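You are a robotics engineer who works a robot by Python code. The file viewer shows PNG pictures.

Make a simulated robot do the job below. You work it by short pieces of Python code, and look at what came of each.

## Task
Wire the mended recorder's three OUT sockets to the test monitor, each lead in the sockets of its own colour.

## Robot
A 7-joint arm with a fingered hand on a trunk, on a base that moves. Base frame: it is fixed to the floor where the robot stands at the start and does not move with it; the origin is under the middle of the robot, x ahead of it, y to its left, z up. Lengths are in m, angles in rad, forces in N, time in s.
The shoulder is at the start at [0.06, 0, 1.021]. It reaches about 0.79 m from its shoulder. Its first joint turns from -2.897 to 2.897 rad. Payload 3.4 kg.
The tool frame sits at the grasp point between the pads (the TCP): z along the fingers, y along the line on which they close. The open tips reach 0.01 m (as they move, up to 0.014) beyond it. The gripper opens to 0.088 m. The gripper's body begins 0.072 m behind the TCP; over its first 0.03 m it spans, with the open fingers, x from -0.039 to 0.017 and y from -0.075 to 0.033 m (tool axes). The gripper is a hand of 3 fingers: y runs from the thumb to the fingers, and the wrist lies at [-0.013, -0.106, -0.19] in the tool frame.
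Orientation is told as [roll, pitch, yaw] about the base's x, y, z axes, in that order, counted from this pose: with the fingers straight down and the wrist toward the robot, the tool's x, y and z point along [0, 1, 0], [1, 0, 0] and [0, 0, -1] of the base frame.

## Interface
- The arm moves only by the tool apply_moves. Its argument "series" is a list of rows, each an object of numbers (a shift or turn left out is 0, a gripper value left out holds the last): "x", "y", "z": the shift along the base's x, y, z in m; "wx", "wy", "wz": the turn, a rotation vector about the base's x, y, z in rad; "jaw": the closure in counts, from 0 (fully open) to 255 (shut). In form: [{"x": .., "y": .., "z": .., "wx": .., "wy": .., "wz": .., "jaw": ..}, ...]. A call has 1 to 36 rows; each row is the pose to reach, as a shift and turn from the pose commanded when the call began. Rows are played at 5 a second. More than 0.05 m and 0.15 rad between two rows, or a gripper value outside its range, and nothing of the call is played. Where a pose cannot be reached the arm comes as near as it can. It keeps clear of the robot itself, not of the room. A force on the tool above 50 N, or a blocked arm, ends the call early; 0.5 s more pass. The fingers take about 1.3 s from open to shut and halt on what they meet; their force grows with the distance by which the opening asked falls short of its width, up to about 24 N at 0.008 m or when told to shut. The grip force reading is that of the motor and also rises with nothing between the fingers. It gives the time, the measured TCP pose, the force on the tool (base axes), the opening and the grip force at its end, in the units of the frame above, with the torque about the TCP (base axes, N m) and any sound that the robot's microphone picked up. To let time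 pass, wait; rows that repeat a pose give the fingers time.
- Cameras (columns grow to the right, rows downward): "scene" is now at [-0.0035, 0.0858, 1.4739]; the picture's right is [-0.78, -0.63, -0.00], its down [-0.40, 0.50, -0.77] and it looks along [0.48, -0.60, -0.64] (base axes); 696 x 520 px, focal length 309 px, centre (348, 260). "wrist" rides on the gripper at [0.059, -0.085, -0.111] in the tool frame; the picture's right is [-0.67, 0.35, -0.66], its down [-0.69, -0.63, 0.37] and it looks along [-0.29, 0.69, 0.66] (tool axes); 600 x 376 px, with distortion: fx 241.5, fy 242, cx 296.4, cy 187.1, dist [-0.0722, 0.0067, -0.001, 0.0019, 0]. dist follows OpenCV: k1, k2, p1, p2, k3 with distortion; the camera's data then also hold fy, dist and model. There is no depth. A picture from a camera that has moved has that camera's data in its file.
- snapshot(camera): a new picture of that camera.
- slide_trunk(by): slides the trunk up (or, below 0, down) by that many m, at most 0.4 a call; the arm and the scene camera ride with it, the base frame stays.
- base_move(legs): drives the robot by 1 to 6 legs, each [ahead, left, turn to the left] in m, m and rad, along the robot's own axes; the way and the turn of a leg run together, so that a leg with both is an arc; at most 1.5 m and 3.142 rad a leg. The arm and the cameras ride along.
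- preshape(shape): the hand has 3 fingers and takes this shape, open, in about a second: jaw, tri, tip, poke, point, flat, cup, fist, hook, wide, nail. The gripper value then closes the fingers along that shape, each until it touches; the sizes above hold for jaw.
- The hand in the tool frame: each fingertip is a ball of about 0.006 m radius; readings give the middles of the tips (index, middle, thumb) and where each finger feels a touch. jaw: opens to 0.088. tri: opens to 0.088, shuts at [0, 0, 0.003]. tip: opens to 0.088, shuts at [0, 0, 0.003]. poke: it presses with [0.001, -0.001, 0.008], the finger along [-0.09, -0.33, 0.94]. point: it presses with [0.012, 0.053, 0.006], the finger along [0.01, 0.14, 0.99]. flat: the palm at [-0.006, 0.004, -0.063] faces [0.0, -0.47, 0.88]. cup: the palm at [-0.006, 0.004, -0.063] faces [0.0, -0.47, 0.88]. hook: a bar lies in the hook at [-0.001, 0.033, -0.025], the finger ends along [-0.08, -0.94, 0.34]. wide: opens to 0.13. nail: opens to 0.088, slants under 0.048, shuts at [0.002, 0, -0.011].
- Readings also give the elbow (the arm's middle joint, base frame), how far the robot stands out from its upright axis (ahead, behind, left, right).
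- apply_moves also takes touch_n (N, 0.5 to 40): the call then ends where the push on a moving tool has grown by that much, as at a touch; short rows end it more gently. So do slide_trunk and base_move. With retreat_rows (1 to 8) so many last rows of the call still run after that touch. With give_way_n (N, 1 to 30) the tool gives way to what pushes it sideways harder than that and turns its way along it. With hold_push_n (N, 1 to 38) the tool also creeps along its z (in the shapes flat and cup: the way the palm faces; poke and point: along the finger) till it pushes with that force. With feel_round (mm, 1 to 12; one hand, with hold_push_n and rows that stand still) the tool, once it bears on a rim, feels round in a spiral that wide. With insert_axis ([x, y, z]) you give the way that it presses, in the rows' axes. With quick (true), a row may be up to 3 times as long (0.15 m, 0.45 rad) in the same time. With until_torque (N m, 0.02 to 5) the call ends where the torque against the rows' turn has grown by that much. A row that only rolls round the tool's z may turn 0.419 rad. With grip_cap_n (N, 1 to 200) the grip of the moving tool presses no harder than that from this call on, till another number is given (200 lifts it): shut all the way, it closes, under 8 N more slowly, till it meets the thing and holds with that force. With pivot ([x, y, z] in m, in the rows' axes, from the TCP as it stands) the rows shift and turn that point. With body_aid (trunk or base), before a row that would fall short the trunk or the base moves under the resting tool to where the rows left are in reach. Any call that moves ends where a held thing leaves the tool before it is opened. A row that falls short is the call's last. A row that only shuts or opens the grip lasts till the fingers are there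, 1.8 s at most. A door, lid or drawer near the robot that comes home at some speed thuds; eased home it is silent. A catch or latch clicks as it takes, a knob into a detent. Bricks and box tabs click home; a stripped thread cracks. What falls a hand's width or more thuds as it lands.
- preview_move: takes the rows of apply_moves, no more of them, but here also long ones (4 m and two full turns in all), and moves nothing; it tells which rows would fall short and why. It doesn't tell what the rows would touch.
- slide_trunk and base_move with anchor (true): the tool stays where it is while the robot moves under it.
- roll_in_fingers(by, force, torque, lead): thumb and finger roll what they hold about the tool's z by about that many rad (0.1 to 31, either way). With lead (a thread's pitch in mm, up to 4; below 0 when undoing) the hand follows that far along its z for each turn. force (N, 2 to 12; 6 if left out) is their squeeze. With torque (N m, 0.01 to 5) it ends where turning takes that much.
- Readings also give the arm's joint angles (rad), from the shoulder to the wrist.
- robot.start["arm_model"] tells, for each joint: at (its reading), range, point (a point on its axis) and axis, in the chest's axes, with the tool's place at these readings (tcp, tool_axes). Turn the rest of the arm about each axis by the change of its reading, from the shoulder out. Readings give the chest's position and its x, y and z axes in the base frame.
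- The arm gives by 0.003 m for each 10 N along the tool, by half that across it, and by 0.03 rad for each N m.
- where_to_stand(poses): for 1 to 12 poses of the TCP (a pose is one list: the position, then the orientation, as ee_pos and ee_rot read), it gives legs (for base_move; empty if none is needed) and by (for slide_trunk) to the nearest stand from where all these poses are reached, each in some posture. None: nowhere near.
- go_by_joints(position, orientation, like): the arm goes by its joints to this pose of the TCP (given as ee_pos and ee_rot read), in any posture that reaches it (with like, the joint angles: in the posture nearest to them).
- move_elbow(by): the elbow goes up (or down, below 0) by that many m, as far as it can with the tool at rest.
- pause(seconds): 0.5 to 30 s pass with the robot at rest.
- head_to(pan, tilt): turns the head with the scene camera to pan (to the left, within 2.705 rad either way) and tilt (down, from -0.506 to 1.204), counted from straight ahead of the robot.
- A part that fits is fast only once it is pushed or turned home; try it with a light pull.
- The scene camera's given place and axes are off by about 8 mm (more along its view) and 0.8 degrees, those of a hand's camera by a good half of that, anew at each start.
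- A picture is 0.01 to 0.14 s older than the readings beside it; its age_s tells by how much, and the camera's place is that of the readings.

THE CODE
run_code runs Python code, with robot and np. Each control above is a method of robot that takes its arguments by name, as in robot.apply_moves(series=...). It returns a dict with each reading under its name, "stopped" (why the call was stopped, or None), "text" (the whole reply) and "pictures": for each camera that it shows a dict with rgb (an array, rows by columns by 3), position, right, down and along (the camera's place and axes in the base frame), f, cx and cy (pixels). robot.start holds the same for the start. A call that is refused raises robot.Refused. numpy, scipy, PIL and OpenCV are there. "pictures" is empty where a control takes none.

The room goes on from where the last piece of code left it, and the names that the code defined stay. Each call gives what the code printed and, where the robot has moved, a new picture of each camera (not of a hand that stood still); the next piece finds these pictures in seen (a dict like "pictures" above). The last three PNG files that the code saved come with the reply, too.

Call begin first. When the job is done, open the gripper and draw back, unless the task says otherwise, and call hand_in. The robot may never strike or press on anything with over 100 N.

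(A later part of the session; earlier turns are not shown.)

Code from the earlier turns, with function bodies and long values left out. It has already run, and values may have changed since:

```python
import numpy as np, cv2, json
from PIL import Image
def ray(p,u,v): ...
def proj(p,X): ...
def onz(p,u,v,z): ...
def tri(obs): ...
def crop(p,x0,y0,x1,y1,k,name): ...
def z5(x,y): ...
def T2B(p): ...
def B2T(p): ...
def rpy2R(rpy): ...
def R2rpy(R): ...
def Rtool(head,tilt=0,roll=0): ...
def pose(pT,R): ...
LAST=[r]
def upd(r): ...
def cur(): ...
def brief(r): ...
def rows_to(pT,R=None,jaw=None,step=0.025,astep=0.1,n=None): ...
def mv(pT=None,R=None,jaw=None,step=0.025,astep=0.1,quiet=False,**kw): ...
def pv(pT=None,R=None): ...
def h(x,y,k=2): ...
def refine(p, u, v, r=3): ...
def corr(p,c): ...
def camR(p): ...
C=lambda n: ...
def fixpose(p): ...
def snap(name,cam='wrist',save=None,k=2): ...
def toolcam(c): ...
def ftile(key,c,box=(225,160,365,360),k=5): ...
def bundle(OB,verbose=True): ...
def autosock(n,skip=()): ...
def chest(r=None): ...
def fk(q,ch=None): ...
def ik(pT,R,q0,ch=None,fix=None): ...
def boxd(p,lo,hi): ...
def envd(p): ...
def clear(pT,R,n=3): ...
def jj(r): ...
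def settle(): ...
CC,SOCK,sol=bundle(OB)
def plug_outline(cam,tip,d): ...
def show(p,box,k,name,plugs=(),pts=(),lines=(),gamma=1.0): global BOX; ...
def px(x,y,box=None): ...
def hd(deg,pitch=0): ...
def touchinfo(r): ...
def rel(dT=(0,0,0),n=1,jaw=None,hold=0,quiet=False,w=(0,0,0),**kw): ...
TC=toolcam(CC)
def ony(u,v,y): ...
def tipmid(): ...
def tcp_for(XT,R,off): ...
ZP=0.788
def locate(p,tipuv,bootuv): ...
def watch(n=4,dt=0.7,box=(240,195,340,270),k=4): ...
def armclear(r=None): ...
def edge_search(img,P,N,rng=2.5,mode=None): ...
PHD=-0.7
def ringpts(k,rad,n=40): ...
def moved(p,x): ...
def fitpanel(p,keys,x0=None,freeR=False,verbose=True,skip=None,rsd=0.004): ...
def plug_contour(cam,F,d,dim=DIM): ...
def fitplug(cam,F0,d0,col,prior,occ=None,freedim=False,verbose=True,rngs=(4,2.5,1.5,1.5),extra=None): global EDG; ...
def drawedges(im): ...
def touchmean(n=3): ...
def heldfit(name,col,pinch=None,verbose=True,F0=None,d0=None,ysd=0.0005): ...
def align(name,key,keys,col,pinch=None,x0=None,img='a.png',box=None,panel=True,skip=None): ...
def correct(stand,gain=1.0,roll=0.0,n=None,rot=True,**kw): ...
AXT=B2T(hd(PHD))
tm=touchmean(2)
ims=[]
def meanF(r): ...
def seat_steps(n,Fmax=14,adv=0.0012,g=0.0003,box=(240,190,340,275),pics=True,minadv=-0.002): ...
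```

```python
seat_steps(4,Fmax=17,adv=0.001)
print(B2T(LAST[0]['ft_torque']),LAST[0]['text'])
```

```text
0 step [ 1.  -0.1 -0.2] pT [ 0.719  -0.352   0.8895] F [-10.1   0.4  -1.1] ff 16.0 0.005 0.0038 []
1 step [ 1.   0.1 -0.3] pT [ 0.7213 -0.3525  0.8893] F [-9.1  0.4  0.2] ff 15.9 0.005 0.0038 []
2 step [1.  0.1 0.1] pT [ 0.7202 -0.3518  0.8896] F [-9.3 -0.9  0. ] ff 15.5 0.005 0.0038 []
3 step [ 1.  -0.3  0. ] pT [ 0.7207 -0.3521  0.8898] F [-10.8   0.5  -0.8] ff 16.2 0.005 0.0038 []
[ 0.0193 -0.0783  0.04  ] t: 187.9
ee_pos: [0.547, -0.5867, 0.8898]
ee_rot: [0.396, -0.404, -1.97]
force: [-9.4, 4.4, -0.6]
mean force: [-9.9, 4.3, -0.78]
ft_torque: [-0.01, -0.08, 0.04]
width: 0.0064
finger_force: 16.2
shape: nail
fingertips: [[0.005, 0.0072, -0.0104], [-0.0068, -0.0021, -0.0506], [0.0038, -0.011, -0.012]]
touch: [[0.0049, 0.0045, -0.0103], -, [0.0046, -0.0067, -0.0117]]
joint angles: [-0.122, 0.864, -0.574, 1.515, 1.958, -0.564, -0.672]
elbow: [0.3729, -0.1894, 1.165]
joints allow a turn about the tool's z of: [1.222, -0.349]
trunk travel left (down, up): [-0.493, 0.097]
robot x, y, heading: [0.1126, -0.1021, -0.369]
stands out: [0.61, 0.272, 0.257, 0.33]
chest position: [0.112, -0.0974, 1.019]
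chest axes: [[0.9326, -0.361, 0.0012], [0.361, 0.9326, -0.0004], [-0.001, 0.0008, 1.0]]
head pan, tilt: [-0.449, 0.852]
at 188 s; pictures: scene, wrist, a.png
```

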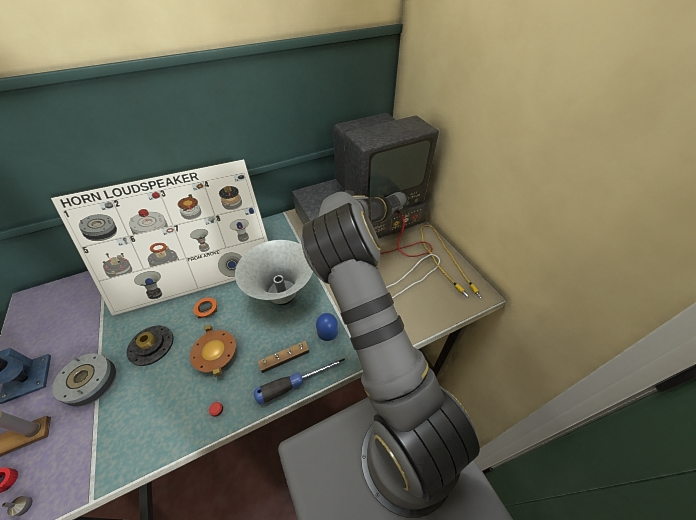

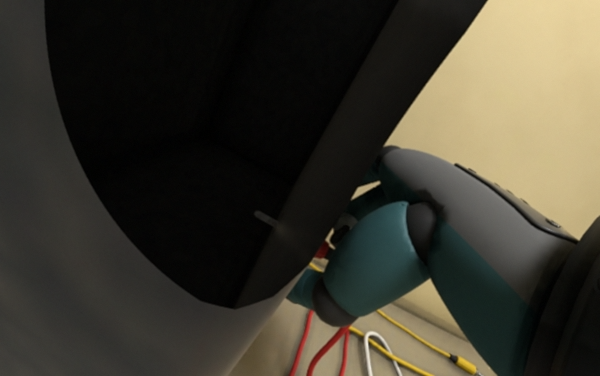

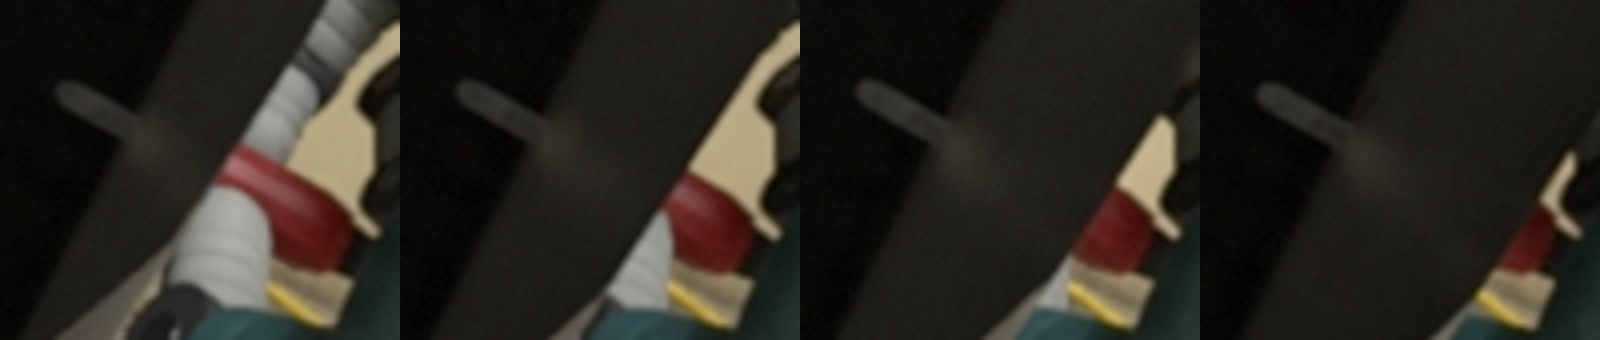

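```python
seat_steps(4,Fmax=18,adv=0.001)
print(B2T(LAST[0]['ft_torque']))
```

```text
0 step [ 1.   0.1 -0.2] pT [ 0.7221 -0.351   0.8903] F [-12.1   0.2   0.4] ff 16.0 0.005 0.0038 []
1 step [ 1.  -0.   0.1] pT [ 0.7225 -0.3511  0.8902] F [-14.    1.    0.4] ff 15.7 0.005 0.0038 []
2 step [1.  0.2 0.1] pT [ 0.7228 -0.3512  0.8904] F [-14.6   1.2  -1.4] ff 16.1 0.005 0.003 []
3 step [ 1.   0.3 -0.4] pT [ 0.7229 -0.352   0.8896] F [-16.6   0.9   0.4] ff 15.7 0.005 0.003 []
[ 0.007 -0.158  0.1  ]
at 192 s; pictures: scene, wrist, a.png
```

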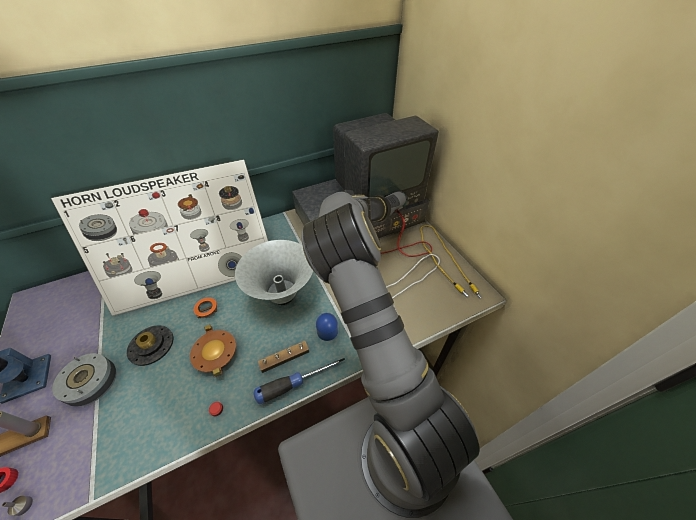

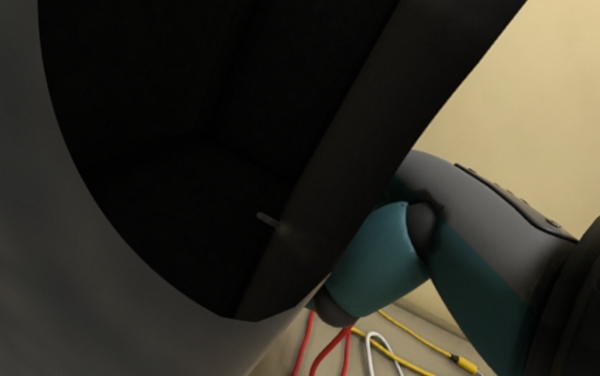

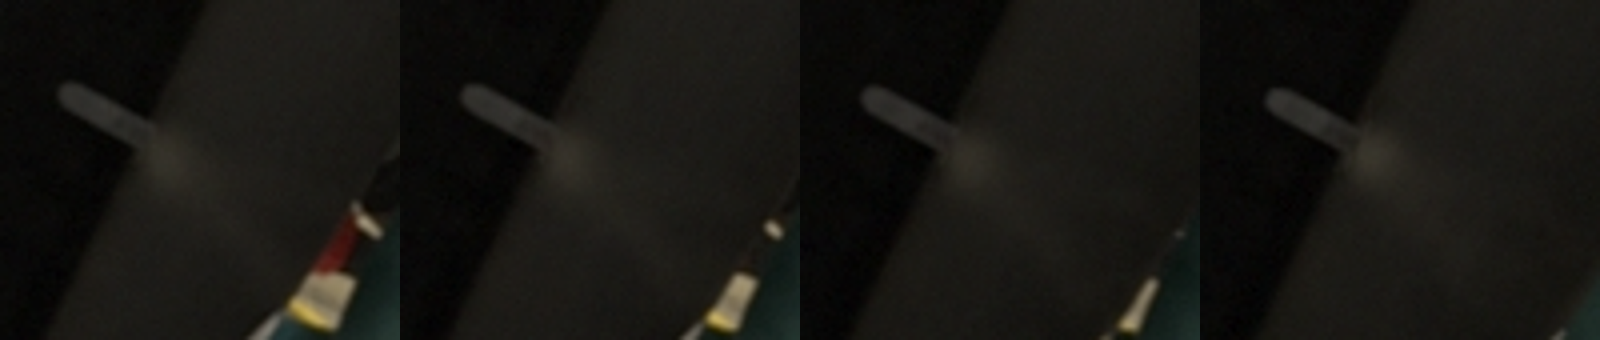

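```python
def unload(n=5,tol=1.2,g=0.00045):
    F=meanF(LAST[0])
    for i in range(n):
        if np.linalg.norm(F)<tol: break
        push=-F@AXT;lat=F-AXT*(F@AXT)
        r=rel(-AXT*push*g+lat*0.0003,n=2,hold=3,quiet=True);F=meanF(r);print('unload',F.round(1),B2T(r['ee_pos']).round(4))
unload()
r=rel(jaw=200,hold=3)
zt=B2T(cur()[1][:,2])
r=rel(-zt*0.02+np.array([-0.008,0,0]),n=5,touch_n=4)
r=rel((-0.035,0,0.0),n=5,touch_n=4);settle()
snap('c1');q=fitpanel(C('c1'),['mY','mW'],freeR=True)
ax=hd(PHD)
u=proj(q,T2B(SOCK['mR']))
show(q,(u[0]-50,u[1]-40,u[0]+90,u[1]+70),9,'a.png',plugs=[(T2B(SOCK['mR'])+ax*0.0138,ax)],gamma=0.8)
```

```text
unload [-3.7 -2.3  1.6] [ 0.7203 -0.3516  0.8898]
unload [-0.2 -0.9  1.7] [ 0.7209 -0.3504  0.8886]
unload [2.8 1.4 1.9] [ 0.721  -0.3504  0.8886]
unload [0.2 1.1 0.4] [ 0.7211 -0.3524  0.8909]
unload [0.5 0.4 0.8] [ 0.7211 -0.3519  0.8908]
t 199.5 pT [ 0.7212 -0.3518  0.8906] x [0.927 0.121 0.354] z [ 0.373 -0.373 -0.849] F_T [-0.9 -0.  -0.3] w 0.0198 ff 0.0 stop None
   | mean force: [0.03, -0.11, 0.39]
   | joints allow a turn about the tool's z of: [1.222, -0.349]
tips [[0.0026, 0.0161, -0.0101], [-0.0069, -0.0037, -0.0401], [0.0019, -0.0174, -0.0117]] touch None mean [ 0.1 -0.1  0.4]
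t 201.1 pT [ 0.7059 -0.3429  0.9071] x [0.927 0.121 0.354] z [ 0.373 -0.373 -0.849] F_T [-0.8  0.4 -0.4] w 0.0198 ff 0.0 stop None
   | joints allow a turn about the tool's z of: [1.571, -0.349]
tips [[0.0026, 0.0161, -0.0101], [-0.0069, -0.0037, -0.0401], [0.0019, -0.0174, -0.0117]] touch None mean None
t 202.9 pT [ 0.6711 -0.3437  0.9059] x [0.927 0.121 0.355] z [ 0.374 -0.373 -0.849] F_T [ 0.1 -0.1  0.8] w 0.0198 ff 0.1 stop None
   | joints allow a turn about the tool's z of: [4.887, -0.175]
tips [[0.0026, 0.0161, -0.0101], [-0.0069, -0.0037, -0.0401], [0.0019, -0.0174, -0.0117]] touch None mean None
panel dT mm [-0.11  0.32 -0.56] rot [-0.0003 -0.0023  0.0015] dR -0.0 sd [0.45 0.29 0.56] rms 0.07 n 80
at 203 s; pictures: scene, wrist, a.png
```

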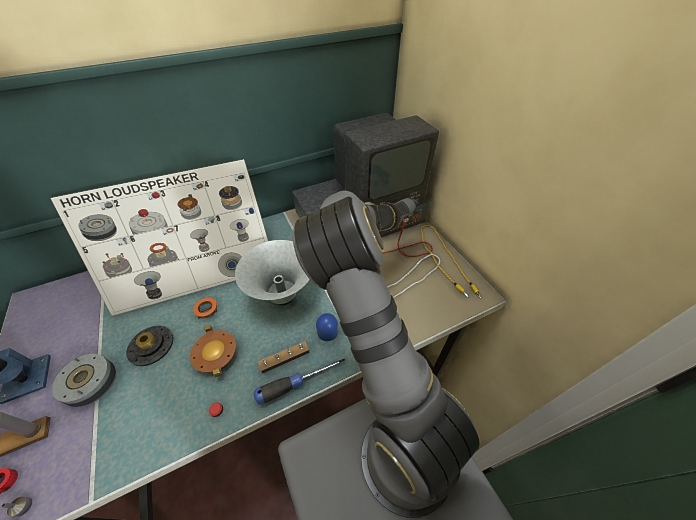

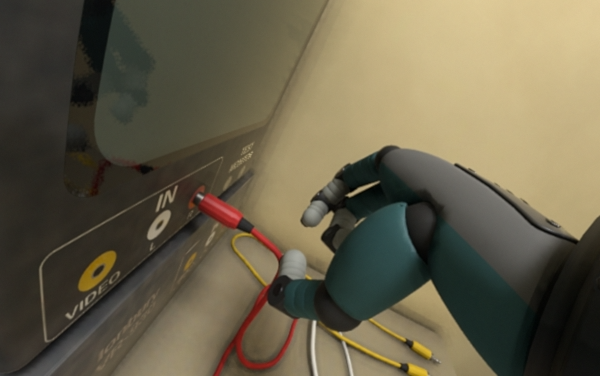

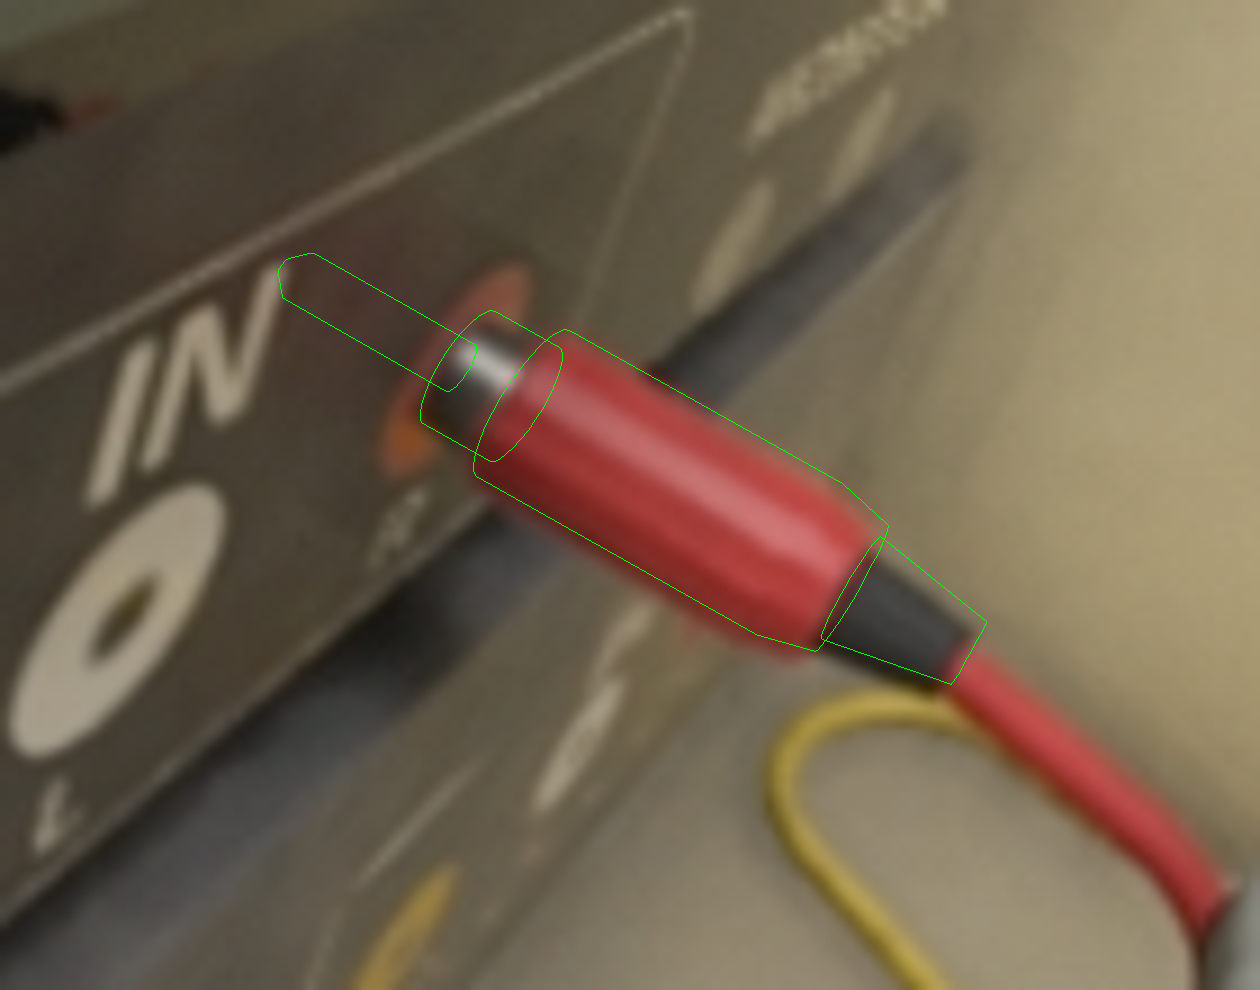

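```python
r=mv([0.635,-0.30,0.93],Rtool(15,22,-10));jj(r)
r=mv([0.63,-0.21,0.89],Rtool(60,10,-8));jj(r);print(armclear())
r=upd(robot.preshape(shape='jaw'));r=rel(jaw=200,hold=2,quiet=True)
r=mv([0.67,-0.19,0.85],Rtool(77,5,-10));jj(r);print(armclear())
settle();snap('g1',save='b.png');show(C('g1'),(220,170,350,300),8,'a.png')
```

```text
t 204.7 pT [ 0.6335 -0.2979  0.9312] x [0.879 0.306 0.367] z [ 0.404 -0.065 -0.913] F_T [-0.9 -0.1 -0.2] w 0.0198 ff 0.1 stop None
   | joints allow a turn about the tool's z of: [5.236, 0.0]
[-0.251, 0.314, -0.719, 2.065, 1.738, -0.23, -0.792] [ 0.307 -0.047  1.26 ]
t 206.9 pT [ 0.6291 -0.2117  0.8896] x [0.472 0.865 0.171] z [ 0.202  0.082 -0.976] F_T [-0.4  0.2 -0.1] w 0.0198 ff 0.2 stop None
   | joints allow a turn about the tool's z of: [0.0, 0.0]
[0.829, 0.246, 0.426, 2.182, 0.124, -0.059, -0.019] [ 0.271 -0.109  1.265]
((0.174, 'horn'), [(0.0769, 8, 'mon')])
t 210.9 pT [ 0.6729 -0.1901  0.8506] x [0.215 0.973 0.085] z [ 0.182  0.045 -0.982] F_T [ 1.1 -0.6  0.6] w 0.0172 ff 0.1 stop None
   | joints allow a turn about the tool's z of: [0.349, -3.142]
[0.869, 0.499, 0.538, 2.04, -0.086, -0.122, -0.152] [ 0.31  -0.154  1.235]
((0.133, 'horn'), [(0.0279, 10, 'rec')])
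at 211 s; pictures: scene, wrist, b.png, a.png
```

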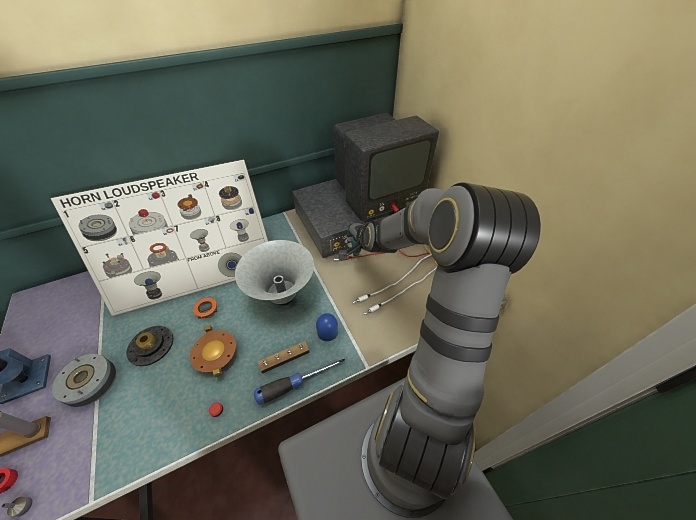

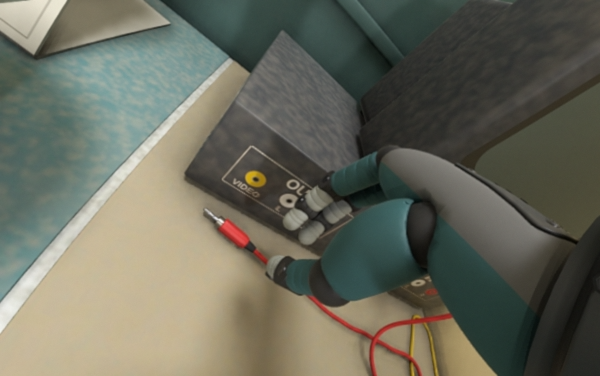

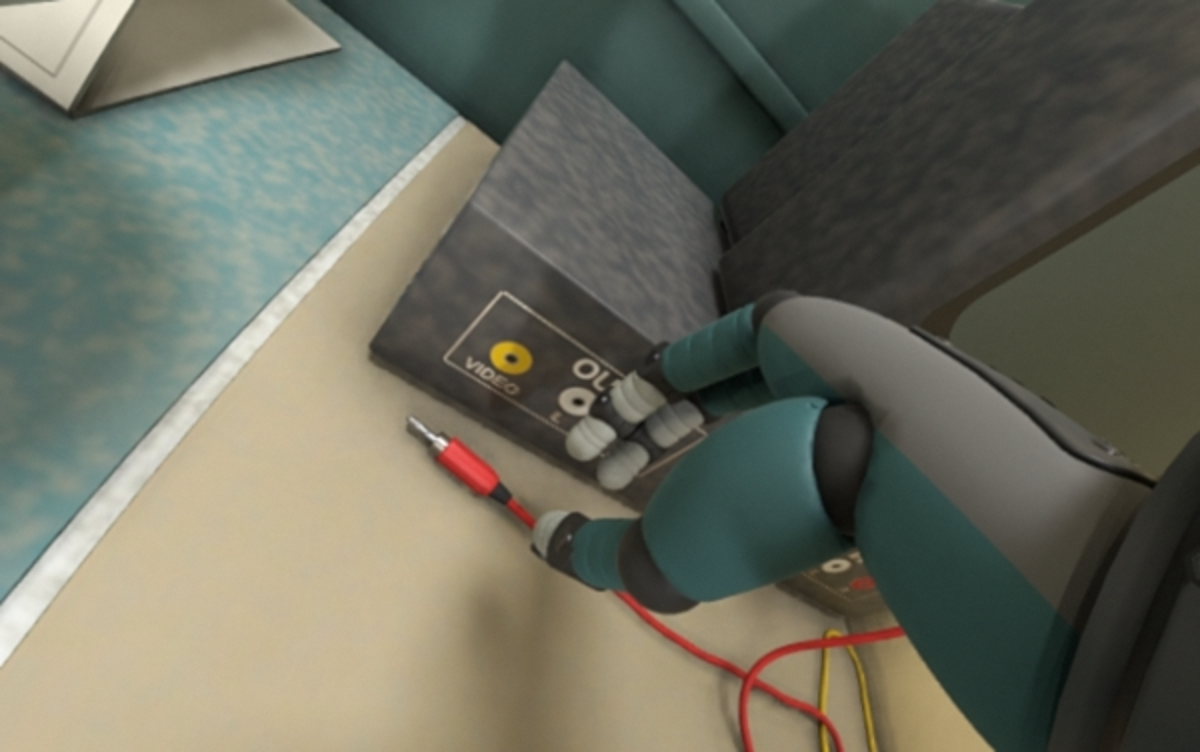

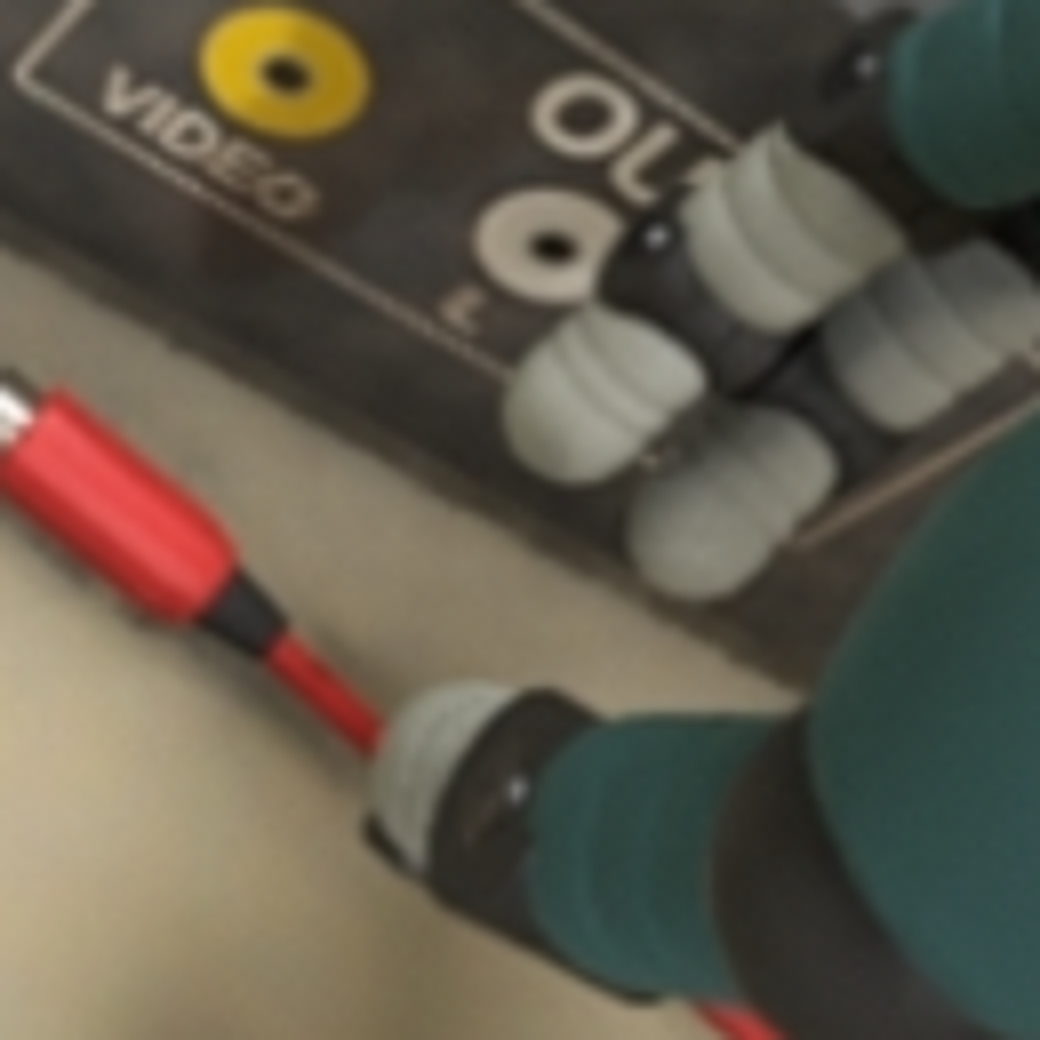

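```python
p=C('g1')
tipT,hdg=locate(p,h(407,420),h(511,502))
F,d=fitplug(p,T2B(tipT)-hd(hdg)*0.0188,hd(hdg),'R',lambda F,d:[(F[2]-ZP)/0.0001,d[2]/0.003])
dT=B2T(d);hdg=np.degrees(np.arctan2(dT[1],dT[0]));g=B2T(F-d*0.011);print(g,hdg)
Rg=Rtool(hdg,3,-11);JM=np.array([-0.001,0,0.003])
r=mv(tcp_for(g+[-0.002,0,0.03],Rg,JM),Rg,step=0.01,touch_n=3);jj(r)
r=mv(tcp_for(g+[-0.001,0,0.012],Rg,JM),Rg,step=0.004,touch_n=2.5)
if not r['stopped']: r=rel((0,0,-0.014),n=10,touch_n=2.0)
settle();snap('g2');show(C('g2'),(220,170,350,300),8,'a.png')
```

```text
tip [ 0.7113 -0.148   0.788 ] len 0.0536 heading 76.8
plug F [ 0.6021 -0.4081  0.788 ] d [ 0.584  0.812 -0.   ] ddim [-0.15  0.02] rms 0.05 n 58 sd [0.0001 0.0001 0.0001 0.0101 0.0031]
[ 0.7055 -0.1763  0.788 ] 75.23057717184297
t 213.8 pT [ 0.6952 -0.179   0.8256] x [0.238 0.97  0.058] z [ 0.199  0.01  -0.98 ] F_T [-2.8 -0.8 -1. ] w 0.0177 ff 0.1 stop stopped in row 5: the force on the tool changed by as much as was asked; the commanded pose now lies on the row's line, as far along as the tool got
   | touch: [-, [-0.0065, 0.0452, -0.0252], -]
   | joints allow a turn about the tool's z of: [0.349, -2.618]
   | stopped in row 5: the force on the tool changed by as much as was asked; the commanded pose now lies on the row's line, as far along as the tool got
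[0.606, 0.574, 0.326, 1.977, 0.047, -0.213, -0.194] [ 0.347 -0.141  1.223]
t 214.8 pT [ 0.6949 -0.1784  0.8252] x [0.238 0.97  0.058] z [ 0.199  0.01  -0.98 ] F_T [-3.8  1.  -1.1] w 0.0183 ff 0.2 stop stopped in row 2: the force on the tool changed by as much as was asked; the commanded pose now lies on the row's line, as far along as the tool got
   | touch: [-, [-0.0081, 0.045, -0.0249], -]
   | joints allow a turn about the tool's z of: [0.349, -2.618]
   | stopped in row 2: the force on the tool changed by as much as was asked; the commanded pose now lies on the row's line, as far along as the tool got
at 215 s; pictures: scene, wrist, a.png
```

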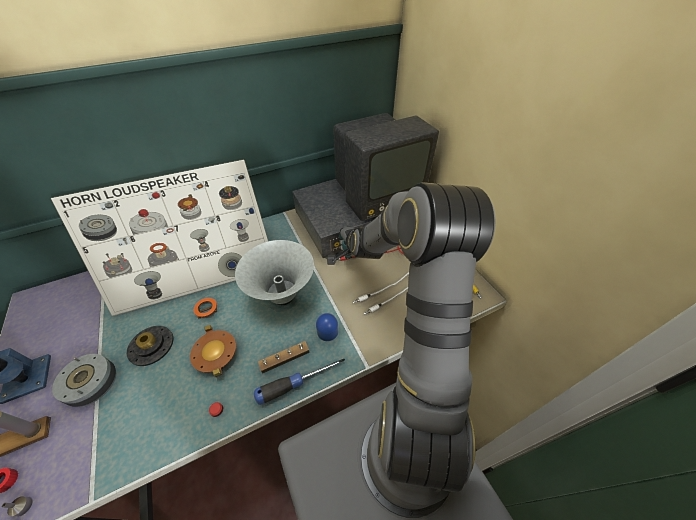

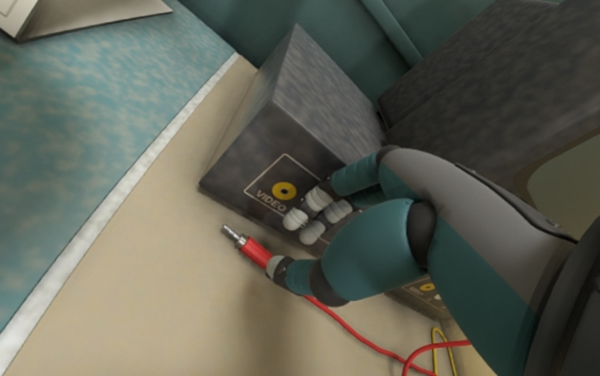

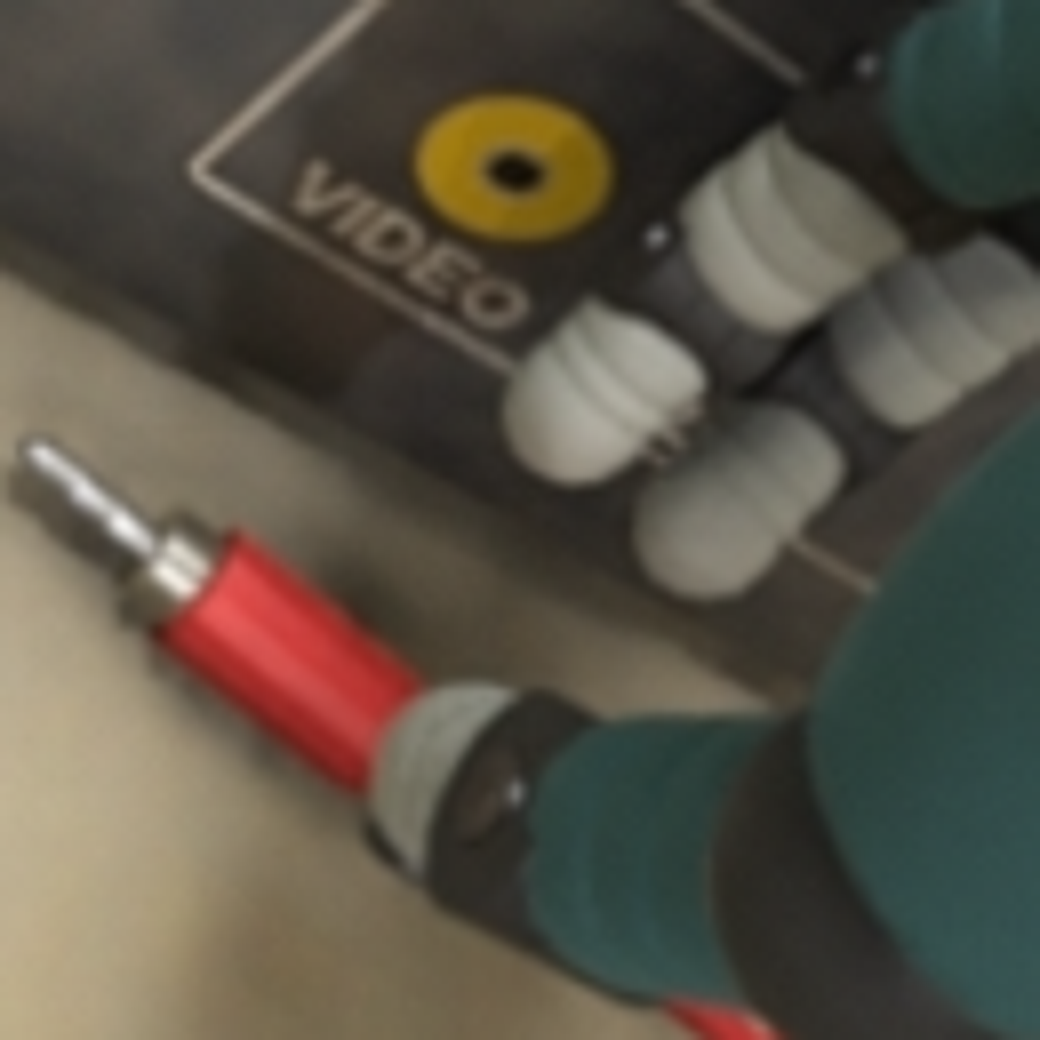

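```python
r=rel((-0.04,0,0.03),n=5)
r=upd(robot.preshape(shape='point'));touchinfo(r)
Rg=Rtool(88,5,-3);PM=np.array(r['fingertips'][0])
gp=B2T(F-d*0.014);print(gp,PM)
r=mv(tcp_for([0.70,gp[1]-0.003,0.83],Rg,PM),Rg,step=0.012,touch_n=3);jj(r);touchinfo(r);settle()
snap('g1',save='a.png')
```

```text
t 216.8 pT [ 0.6557 -0.1781  0.8547] x [0.236 0.97  0.058] z [ 0.199  0.01  -0.98 ] F_T [-0.   0.1  0.7] w 0.0185 ff 0.0 stop None
   | joints allow a turn about the tool's z of: [0.175, -3.491]
tips [[0.0047, 0.0142, 0.0039], [-0.0095, 0.0163, 0.004], [-0.0001, -0.0162, 0.0026]] touch None mean None
tips [[0.012, 0.0563, -0.0016], [-0.0083, -0.006, -0.0432], [0.0153, 0.0293, -0.0232]] touch None mean None
[ 0.7047 -0.1792  0.788 ] [ 0.012   0.0563 -0.0016]
t 220.4 pT [ 0.6436 -0.1916  0.8255] x [0.03  0.996 0.09 ] z [ 0.055  0.088 -0.995] F_T [ 0.2 -0.6 -0.2] w 0.0807 ff 0.0 stop None
   | joints allow a turn about the tool's z of: [0.349, -2.967]
[1.168, 0.656, 0.799, 2.005, -0.347, 0.07, -0.222] [ 0.291 -0.205  1.213]
tips [[0.0122, 0.0512, 0.0007], [-0.0084, -0.0056, -0.0479], [0.0145, 0.0255, -0.0229]] touch None mean None
at 221 s; pictures: scene, wrist, a.png
```

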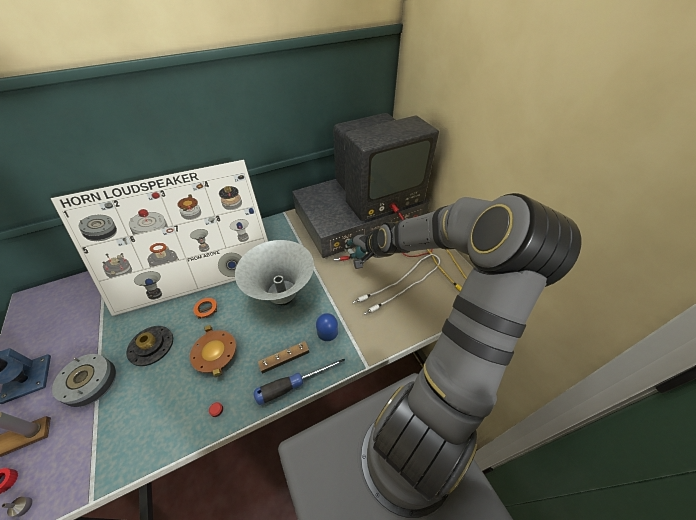

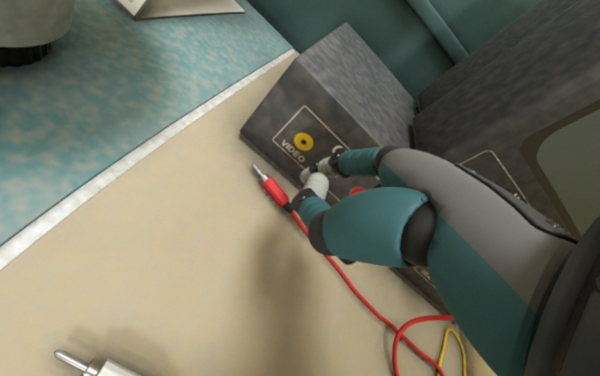

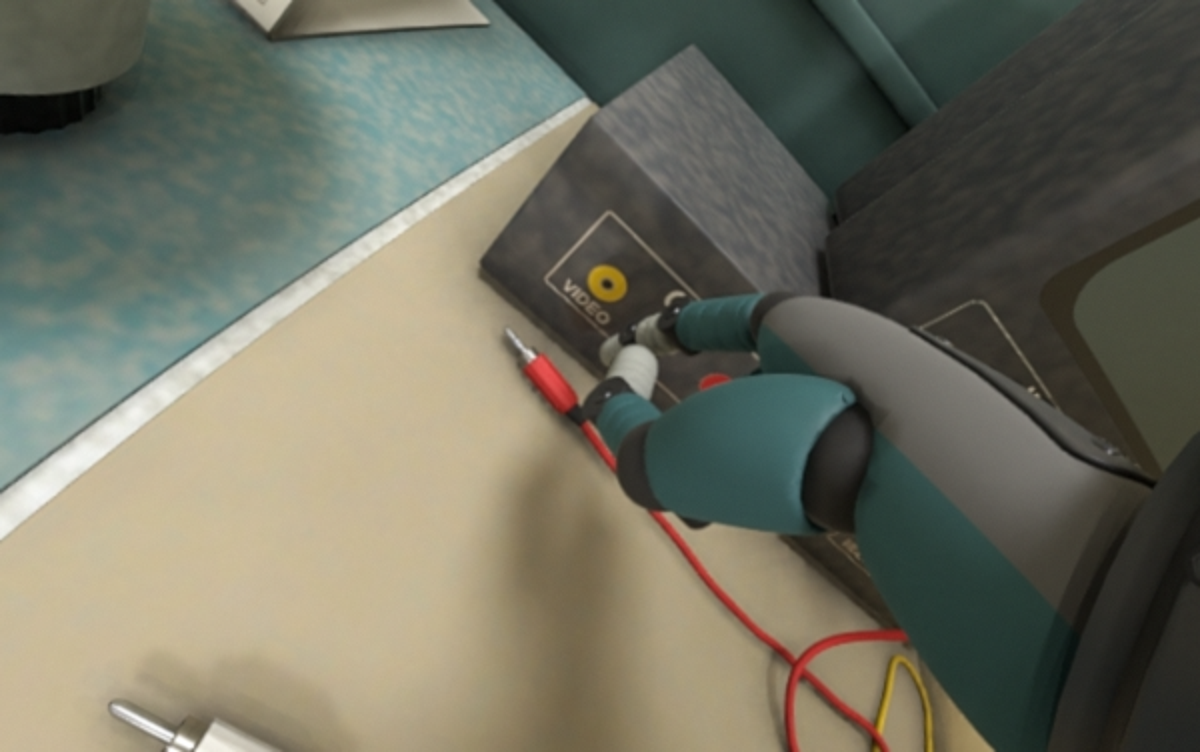

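```python
PM=np.array(LAST[0]['fingertips'][0])
r=mv(tcp_for([0.7185,gp[1]-0.003,0.812],Rg,PM),Rg,step=0.004,touch_n=2);touchinfo(r)
if not r['stopped']:
    r=rel((0,0,-0.026),n=14,touch_n=2)
print('tip',B2T(cur()[0]+cur()[1]@np.array(r['fingertips'][0])))
settle();snap('g2');show(C('g2'),(240,130,370,260),8,'a.png')
```

```text
t 222.9 pT [ 0.6683 -0.1932  0.8079] x [0.03  0.996 0.082] z [ 0.051  0.08  -0.995] F_T [ 0.2 -0.3  0. ] w 0.0807 ff 0.1 stop None
   | joints allow a turn about the tool's z of: [2.967, -2.094]
tips [[0.0122, 0.0512, 0.0007], [-0.0084, -0.0056, -0.0479], [0.0145, 0.0255, -0.0229]] touch None mean None
t 226.7 pT [ 0.6683 -0.1918  0.7829] x [0.033 0.996 0.082] z [ 0.056  0.08  -0.995] F_T [ 0.4 -0.   1.7] w 0.0807 ff 0.0 stop None
   | touch: [[0.0111, 0.053, 0.0035], -, -]
   | joints allow a turn about the tool's z of: [2.793, -2.094]
tips [[0.0105, 0.0522, -0.0005], [-0.0084, -0.0056, -0.0479], [0.0145, 0.0255, -0.0229]] touch [[0.0111, 0.053, 0.0035], None, None] mean None
tip [ 0.7207 -0.1833  0.787 ]
at 227 s; pictures: scene, wrist, a.png
```

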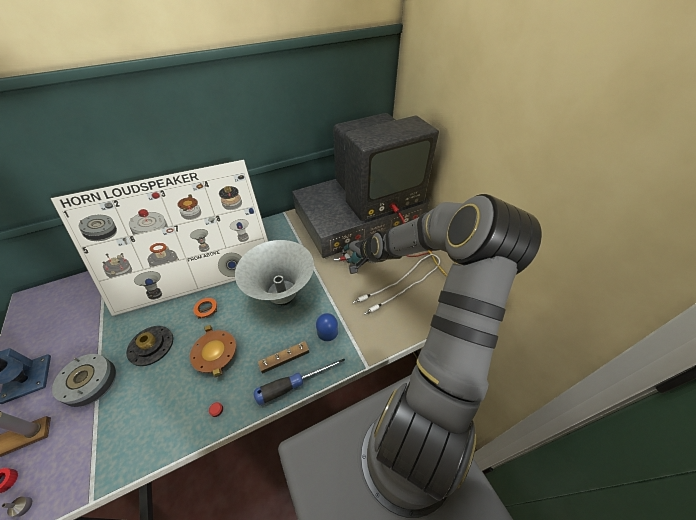

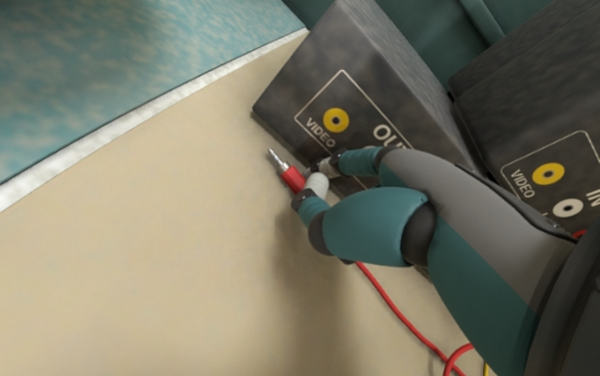

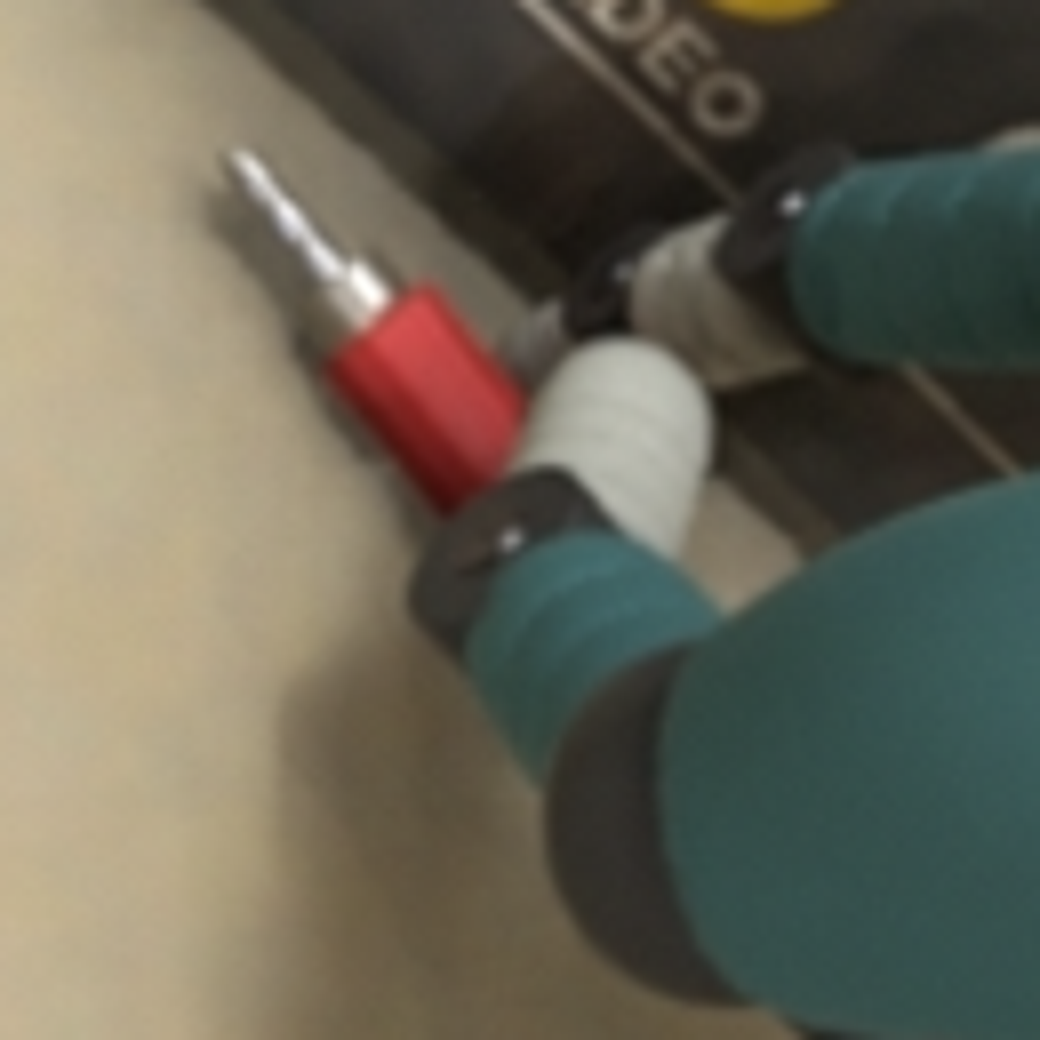

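```python
r=rel((0,0,0.0015),quiet=True)
r=rel((-0.02,0.002,0),n=8,touch_n=4);settle();snap('t');ims=[np.array(show(C('t'),(240,130,370,260),5,None))]
```

```text
t 230.0 pT [ 0.649  -0.1898  0.7844] x [0.03  0.996 0.079] z [ 0.053  0.077 -0.996] F_T [-0.4  0.4  0.7] w 0.0002 ff 0.1 stop None
   | joints allow a turn about the tool's z of: [3.491, -2.967]
tips [[0.0124, 0.0524, 0.0003], [-0.0084, -0.0056, -0.0479], [0.0145, 0.0255, -0.0229]] touch None mean None
at 231 s; pictures: scene, wrist
```

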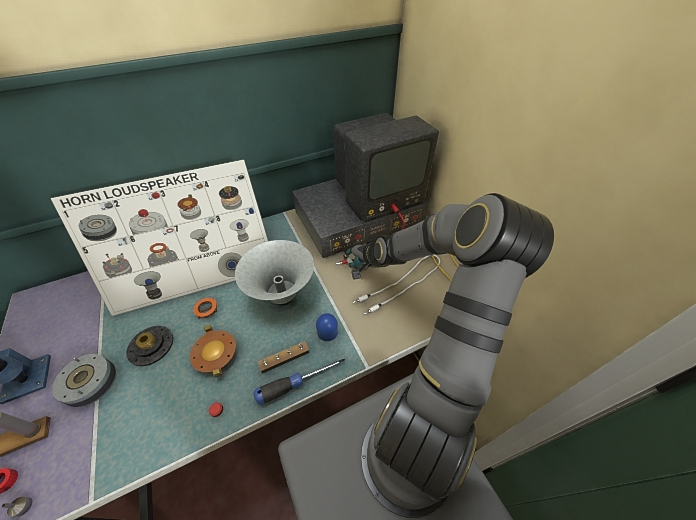

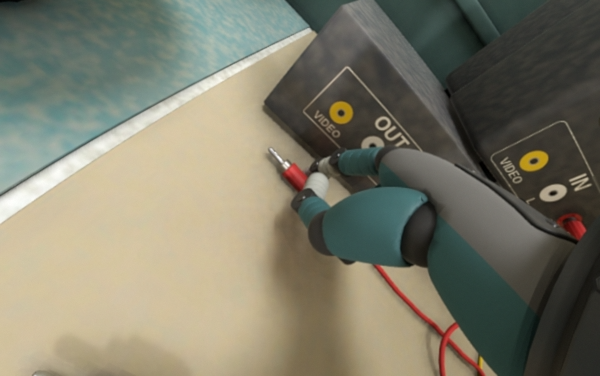

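```python
r=rel((-0.028,0.0,0),n=10,touch_n=4)
r=rel((0.005,0,0),n=2,quiet=True)
r=rel((0,0,0.06),n=5,quiet=True)
r=upd(robot.preshape(shape='nail'));r=rel(jaw=195,hold=3,quiet=True)
NM=np.array([0.002,-0.0008,-0.011])
Rg=Rtool(80,28,0)
r=mv(tcp_for([0.652,-0.185,0.83],Rg,NM),Rg,step=0.012,touch_n=3);jj(r);settle();snap('g1')
show(C('g1'),(220,190,350,320),8,'a.png')
```

```text
t 233.1 pT [ 0.62   -0.189   0.7837] x [0.031 0.996 0.082] z [ 0.052  0.08  -0.995] F_T [-0.   0.1  0.5] w 0.0002 ff 0.0 stop None
   | joints allow a turn about the tool's z of: [3.665, -3.142]
tips [[0.0124, 0.0524, 0.0003], [-0.0084, -0.0056, -0.0479], [0.0145, 0.0255, -0.0229]] touch None mean None
t 240.9 pT [ 0.6547 -0.1825  0.8206] x [0.159 0.87  0.466] z [ 0.08   0.459 -0.885] F_T [ 0.5 -1.2 -0.1] w 0.0208 ff 0.2 stop None
   | joints allow a turn about the tool's z of: [2.793, -1.92]
[1.381, 0.974, 1.007, 1.873, -0.262, 0.239, -0.216] [ 0.269 -0.265  1.155]
at 241 s; pictures: scene, wrist, a.png
```

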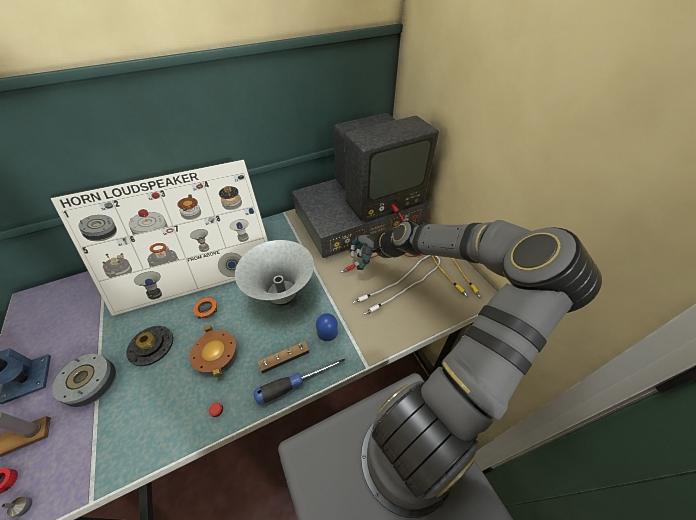

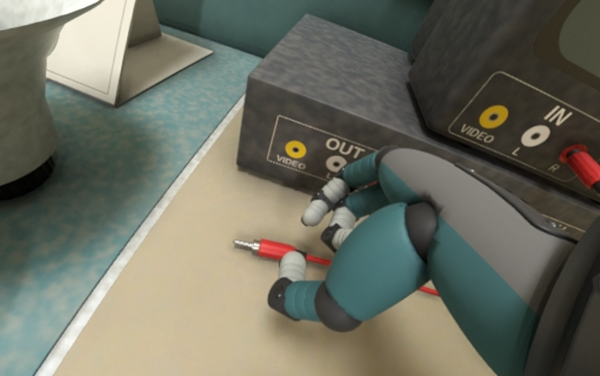

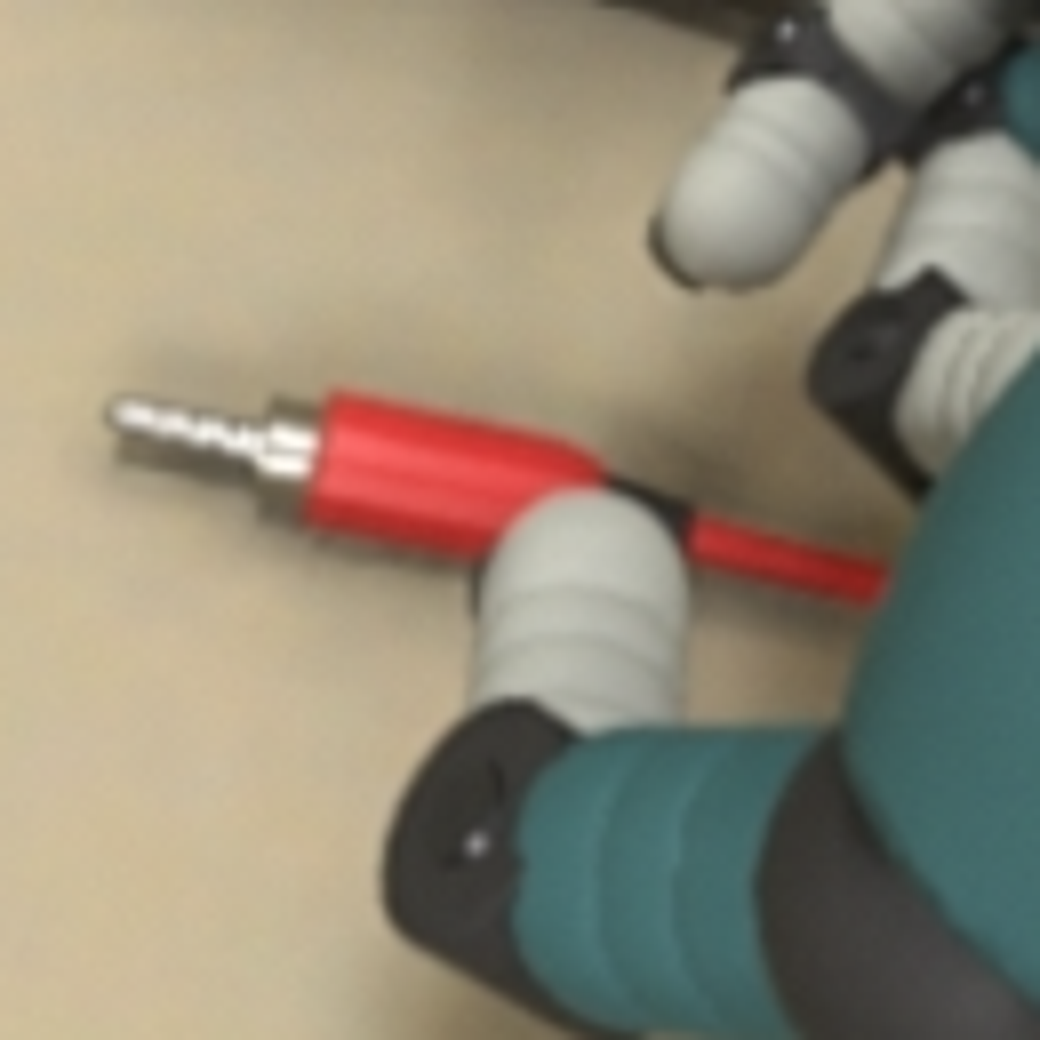

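```python
def thumbocc(U,rad=17):
    ut=proj(TC,np.array(LAST[0]['fingertips'][2]))
    return (np.linalg.norm(U-ut,axis=1)<rad)|((U[:,1]>ut[1])&(abs(U[:,0]-ut[0])<rad))
def tableplug(name,col,tipuv,bootuv):
    p=C(name);tipT,hdg=locate(p,tipuv,bootuv)
    F,d=fitplug(p,T2B(tipT)-hd(hdg)*0.0188,hd(hdg),col,lambda F,d:[(F[2]-ZP)/0.0001,d[2]/0.003],occ=thumbocc)
    dT=B2T(d);hdg=np.degrees(np.arctan2(dT[1],dT[0]));print('front',B2T(F),'heading',hdg)
    return B2T(F),hdg
def descend(FT_,hdg,tilt=26,roll=0,s=0.0125,col='R'):
    Rg=Rtool(hdg,tilt,roll);g=FT_-B2T(hd(hdg))*s
    r=mv(tcp_for(g+[0,0,0.022],Rg,NM),Rg,step=0.01,astep=0.07,touch_n=3,quiet=True);jj(r)
    settle();snap('g1');p=C('g1')
    F,d=fitplug(p,T2B(FT_),hd(hdg),col,lambda F,d:[(F[2]-ZP)/0.0001,d[2]/0.003,*(d-hd(hdg))[:2]/0.03],occ=thumbocc)
    g=B2T(F-d*s)
    r=mv(tcp_for(g+[0,0,0.009],Rg,NM),Rg,step=0.005,touch_n=2.5,quiet=True)
    if not r['stopped']: r=rel((0,0,-0.013),n=9,touch_n=1.8)
    settle();snap('g2');p0,R_=cur();print('pinch',B2T(p0+R_@NM),'target',g)
    show(C('g2'),(230,180,350,300),8,'a.png')
    return Rg
Ft,hdg=tableplug('g1','R',px(105,413),px(694,534))
Rg=descend(Ft,hdg)
```

```text
tip [ 0.6609 -0.1467  0.788 ] len 0.0535 heading 96.6
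plug F [ 0.5601 -0.3915  0.788 ] d [0.251 0.968 0.   ] ddim [-0.02 -0.02] rms 0.02 n 43 sd [0.0001 0.0001 0.0001 0.0093 0.0032]
front [ 0.6631 -0.1651  0.788 ] heading 96.40813150599156
[1.316, 1.182, 1.052, 1.653, -0.354, 0.497, -0.456] [ 0.291 -0.284  1.103]
plug F [ 0.561  -0.3895  0.788 ] d [ 0.246  0.969 -0.   ] ddim [0. 0.] rms 0.07 n 42 sd [0.0001 0.0001 0.0001 0.0091 0.0032]
t 246.5 pT [ 0.6649 -0.1743  0.7781] x [-0.103  0.894  0.435] z [-0.052  0.432 -0.9  ] F_T [-0.1  0.3  1.6] w 0.0208 ff 0.0 stop stopped in row 8: the force on the tool changed by as much as was asked; the commanded pose now lies on the row's line, as far along as the tool got
   | touch: [-, -, [-0.0022, -0.017, -0.0055]]
   | joints allow a turn about the tool's z of: [2.618, -1.222]
   | stopped in row 8: the force on the tool changed by as much as was asked; the commanded pose now lies on the row's line, as far along as the tool got
tips [[0.002, 0.0158, -0.0112], [-0.0072, -0.003, -0.0394], [0.0017, -0.0174, -0.012]] touch [None, None, [-0.0022, -0.017, -0.0055]] mean None
pinch [ 0.6644 -0.1773  0.7889] target [ 0.6647 -0.1754  0.788 ]
at 247 s; pictures: scene, wrist, a.png
```

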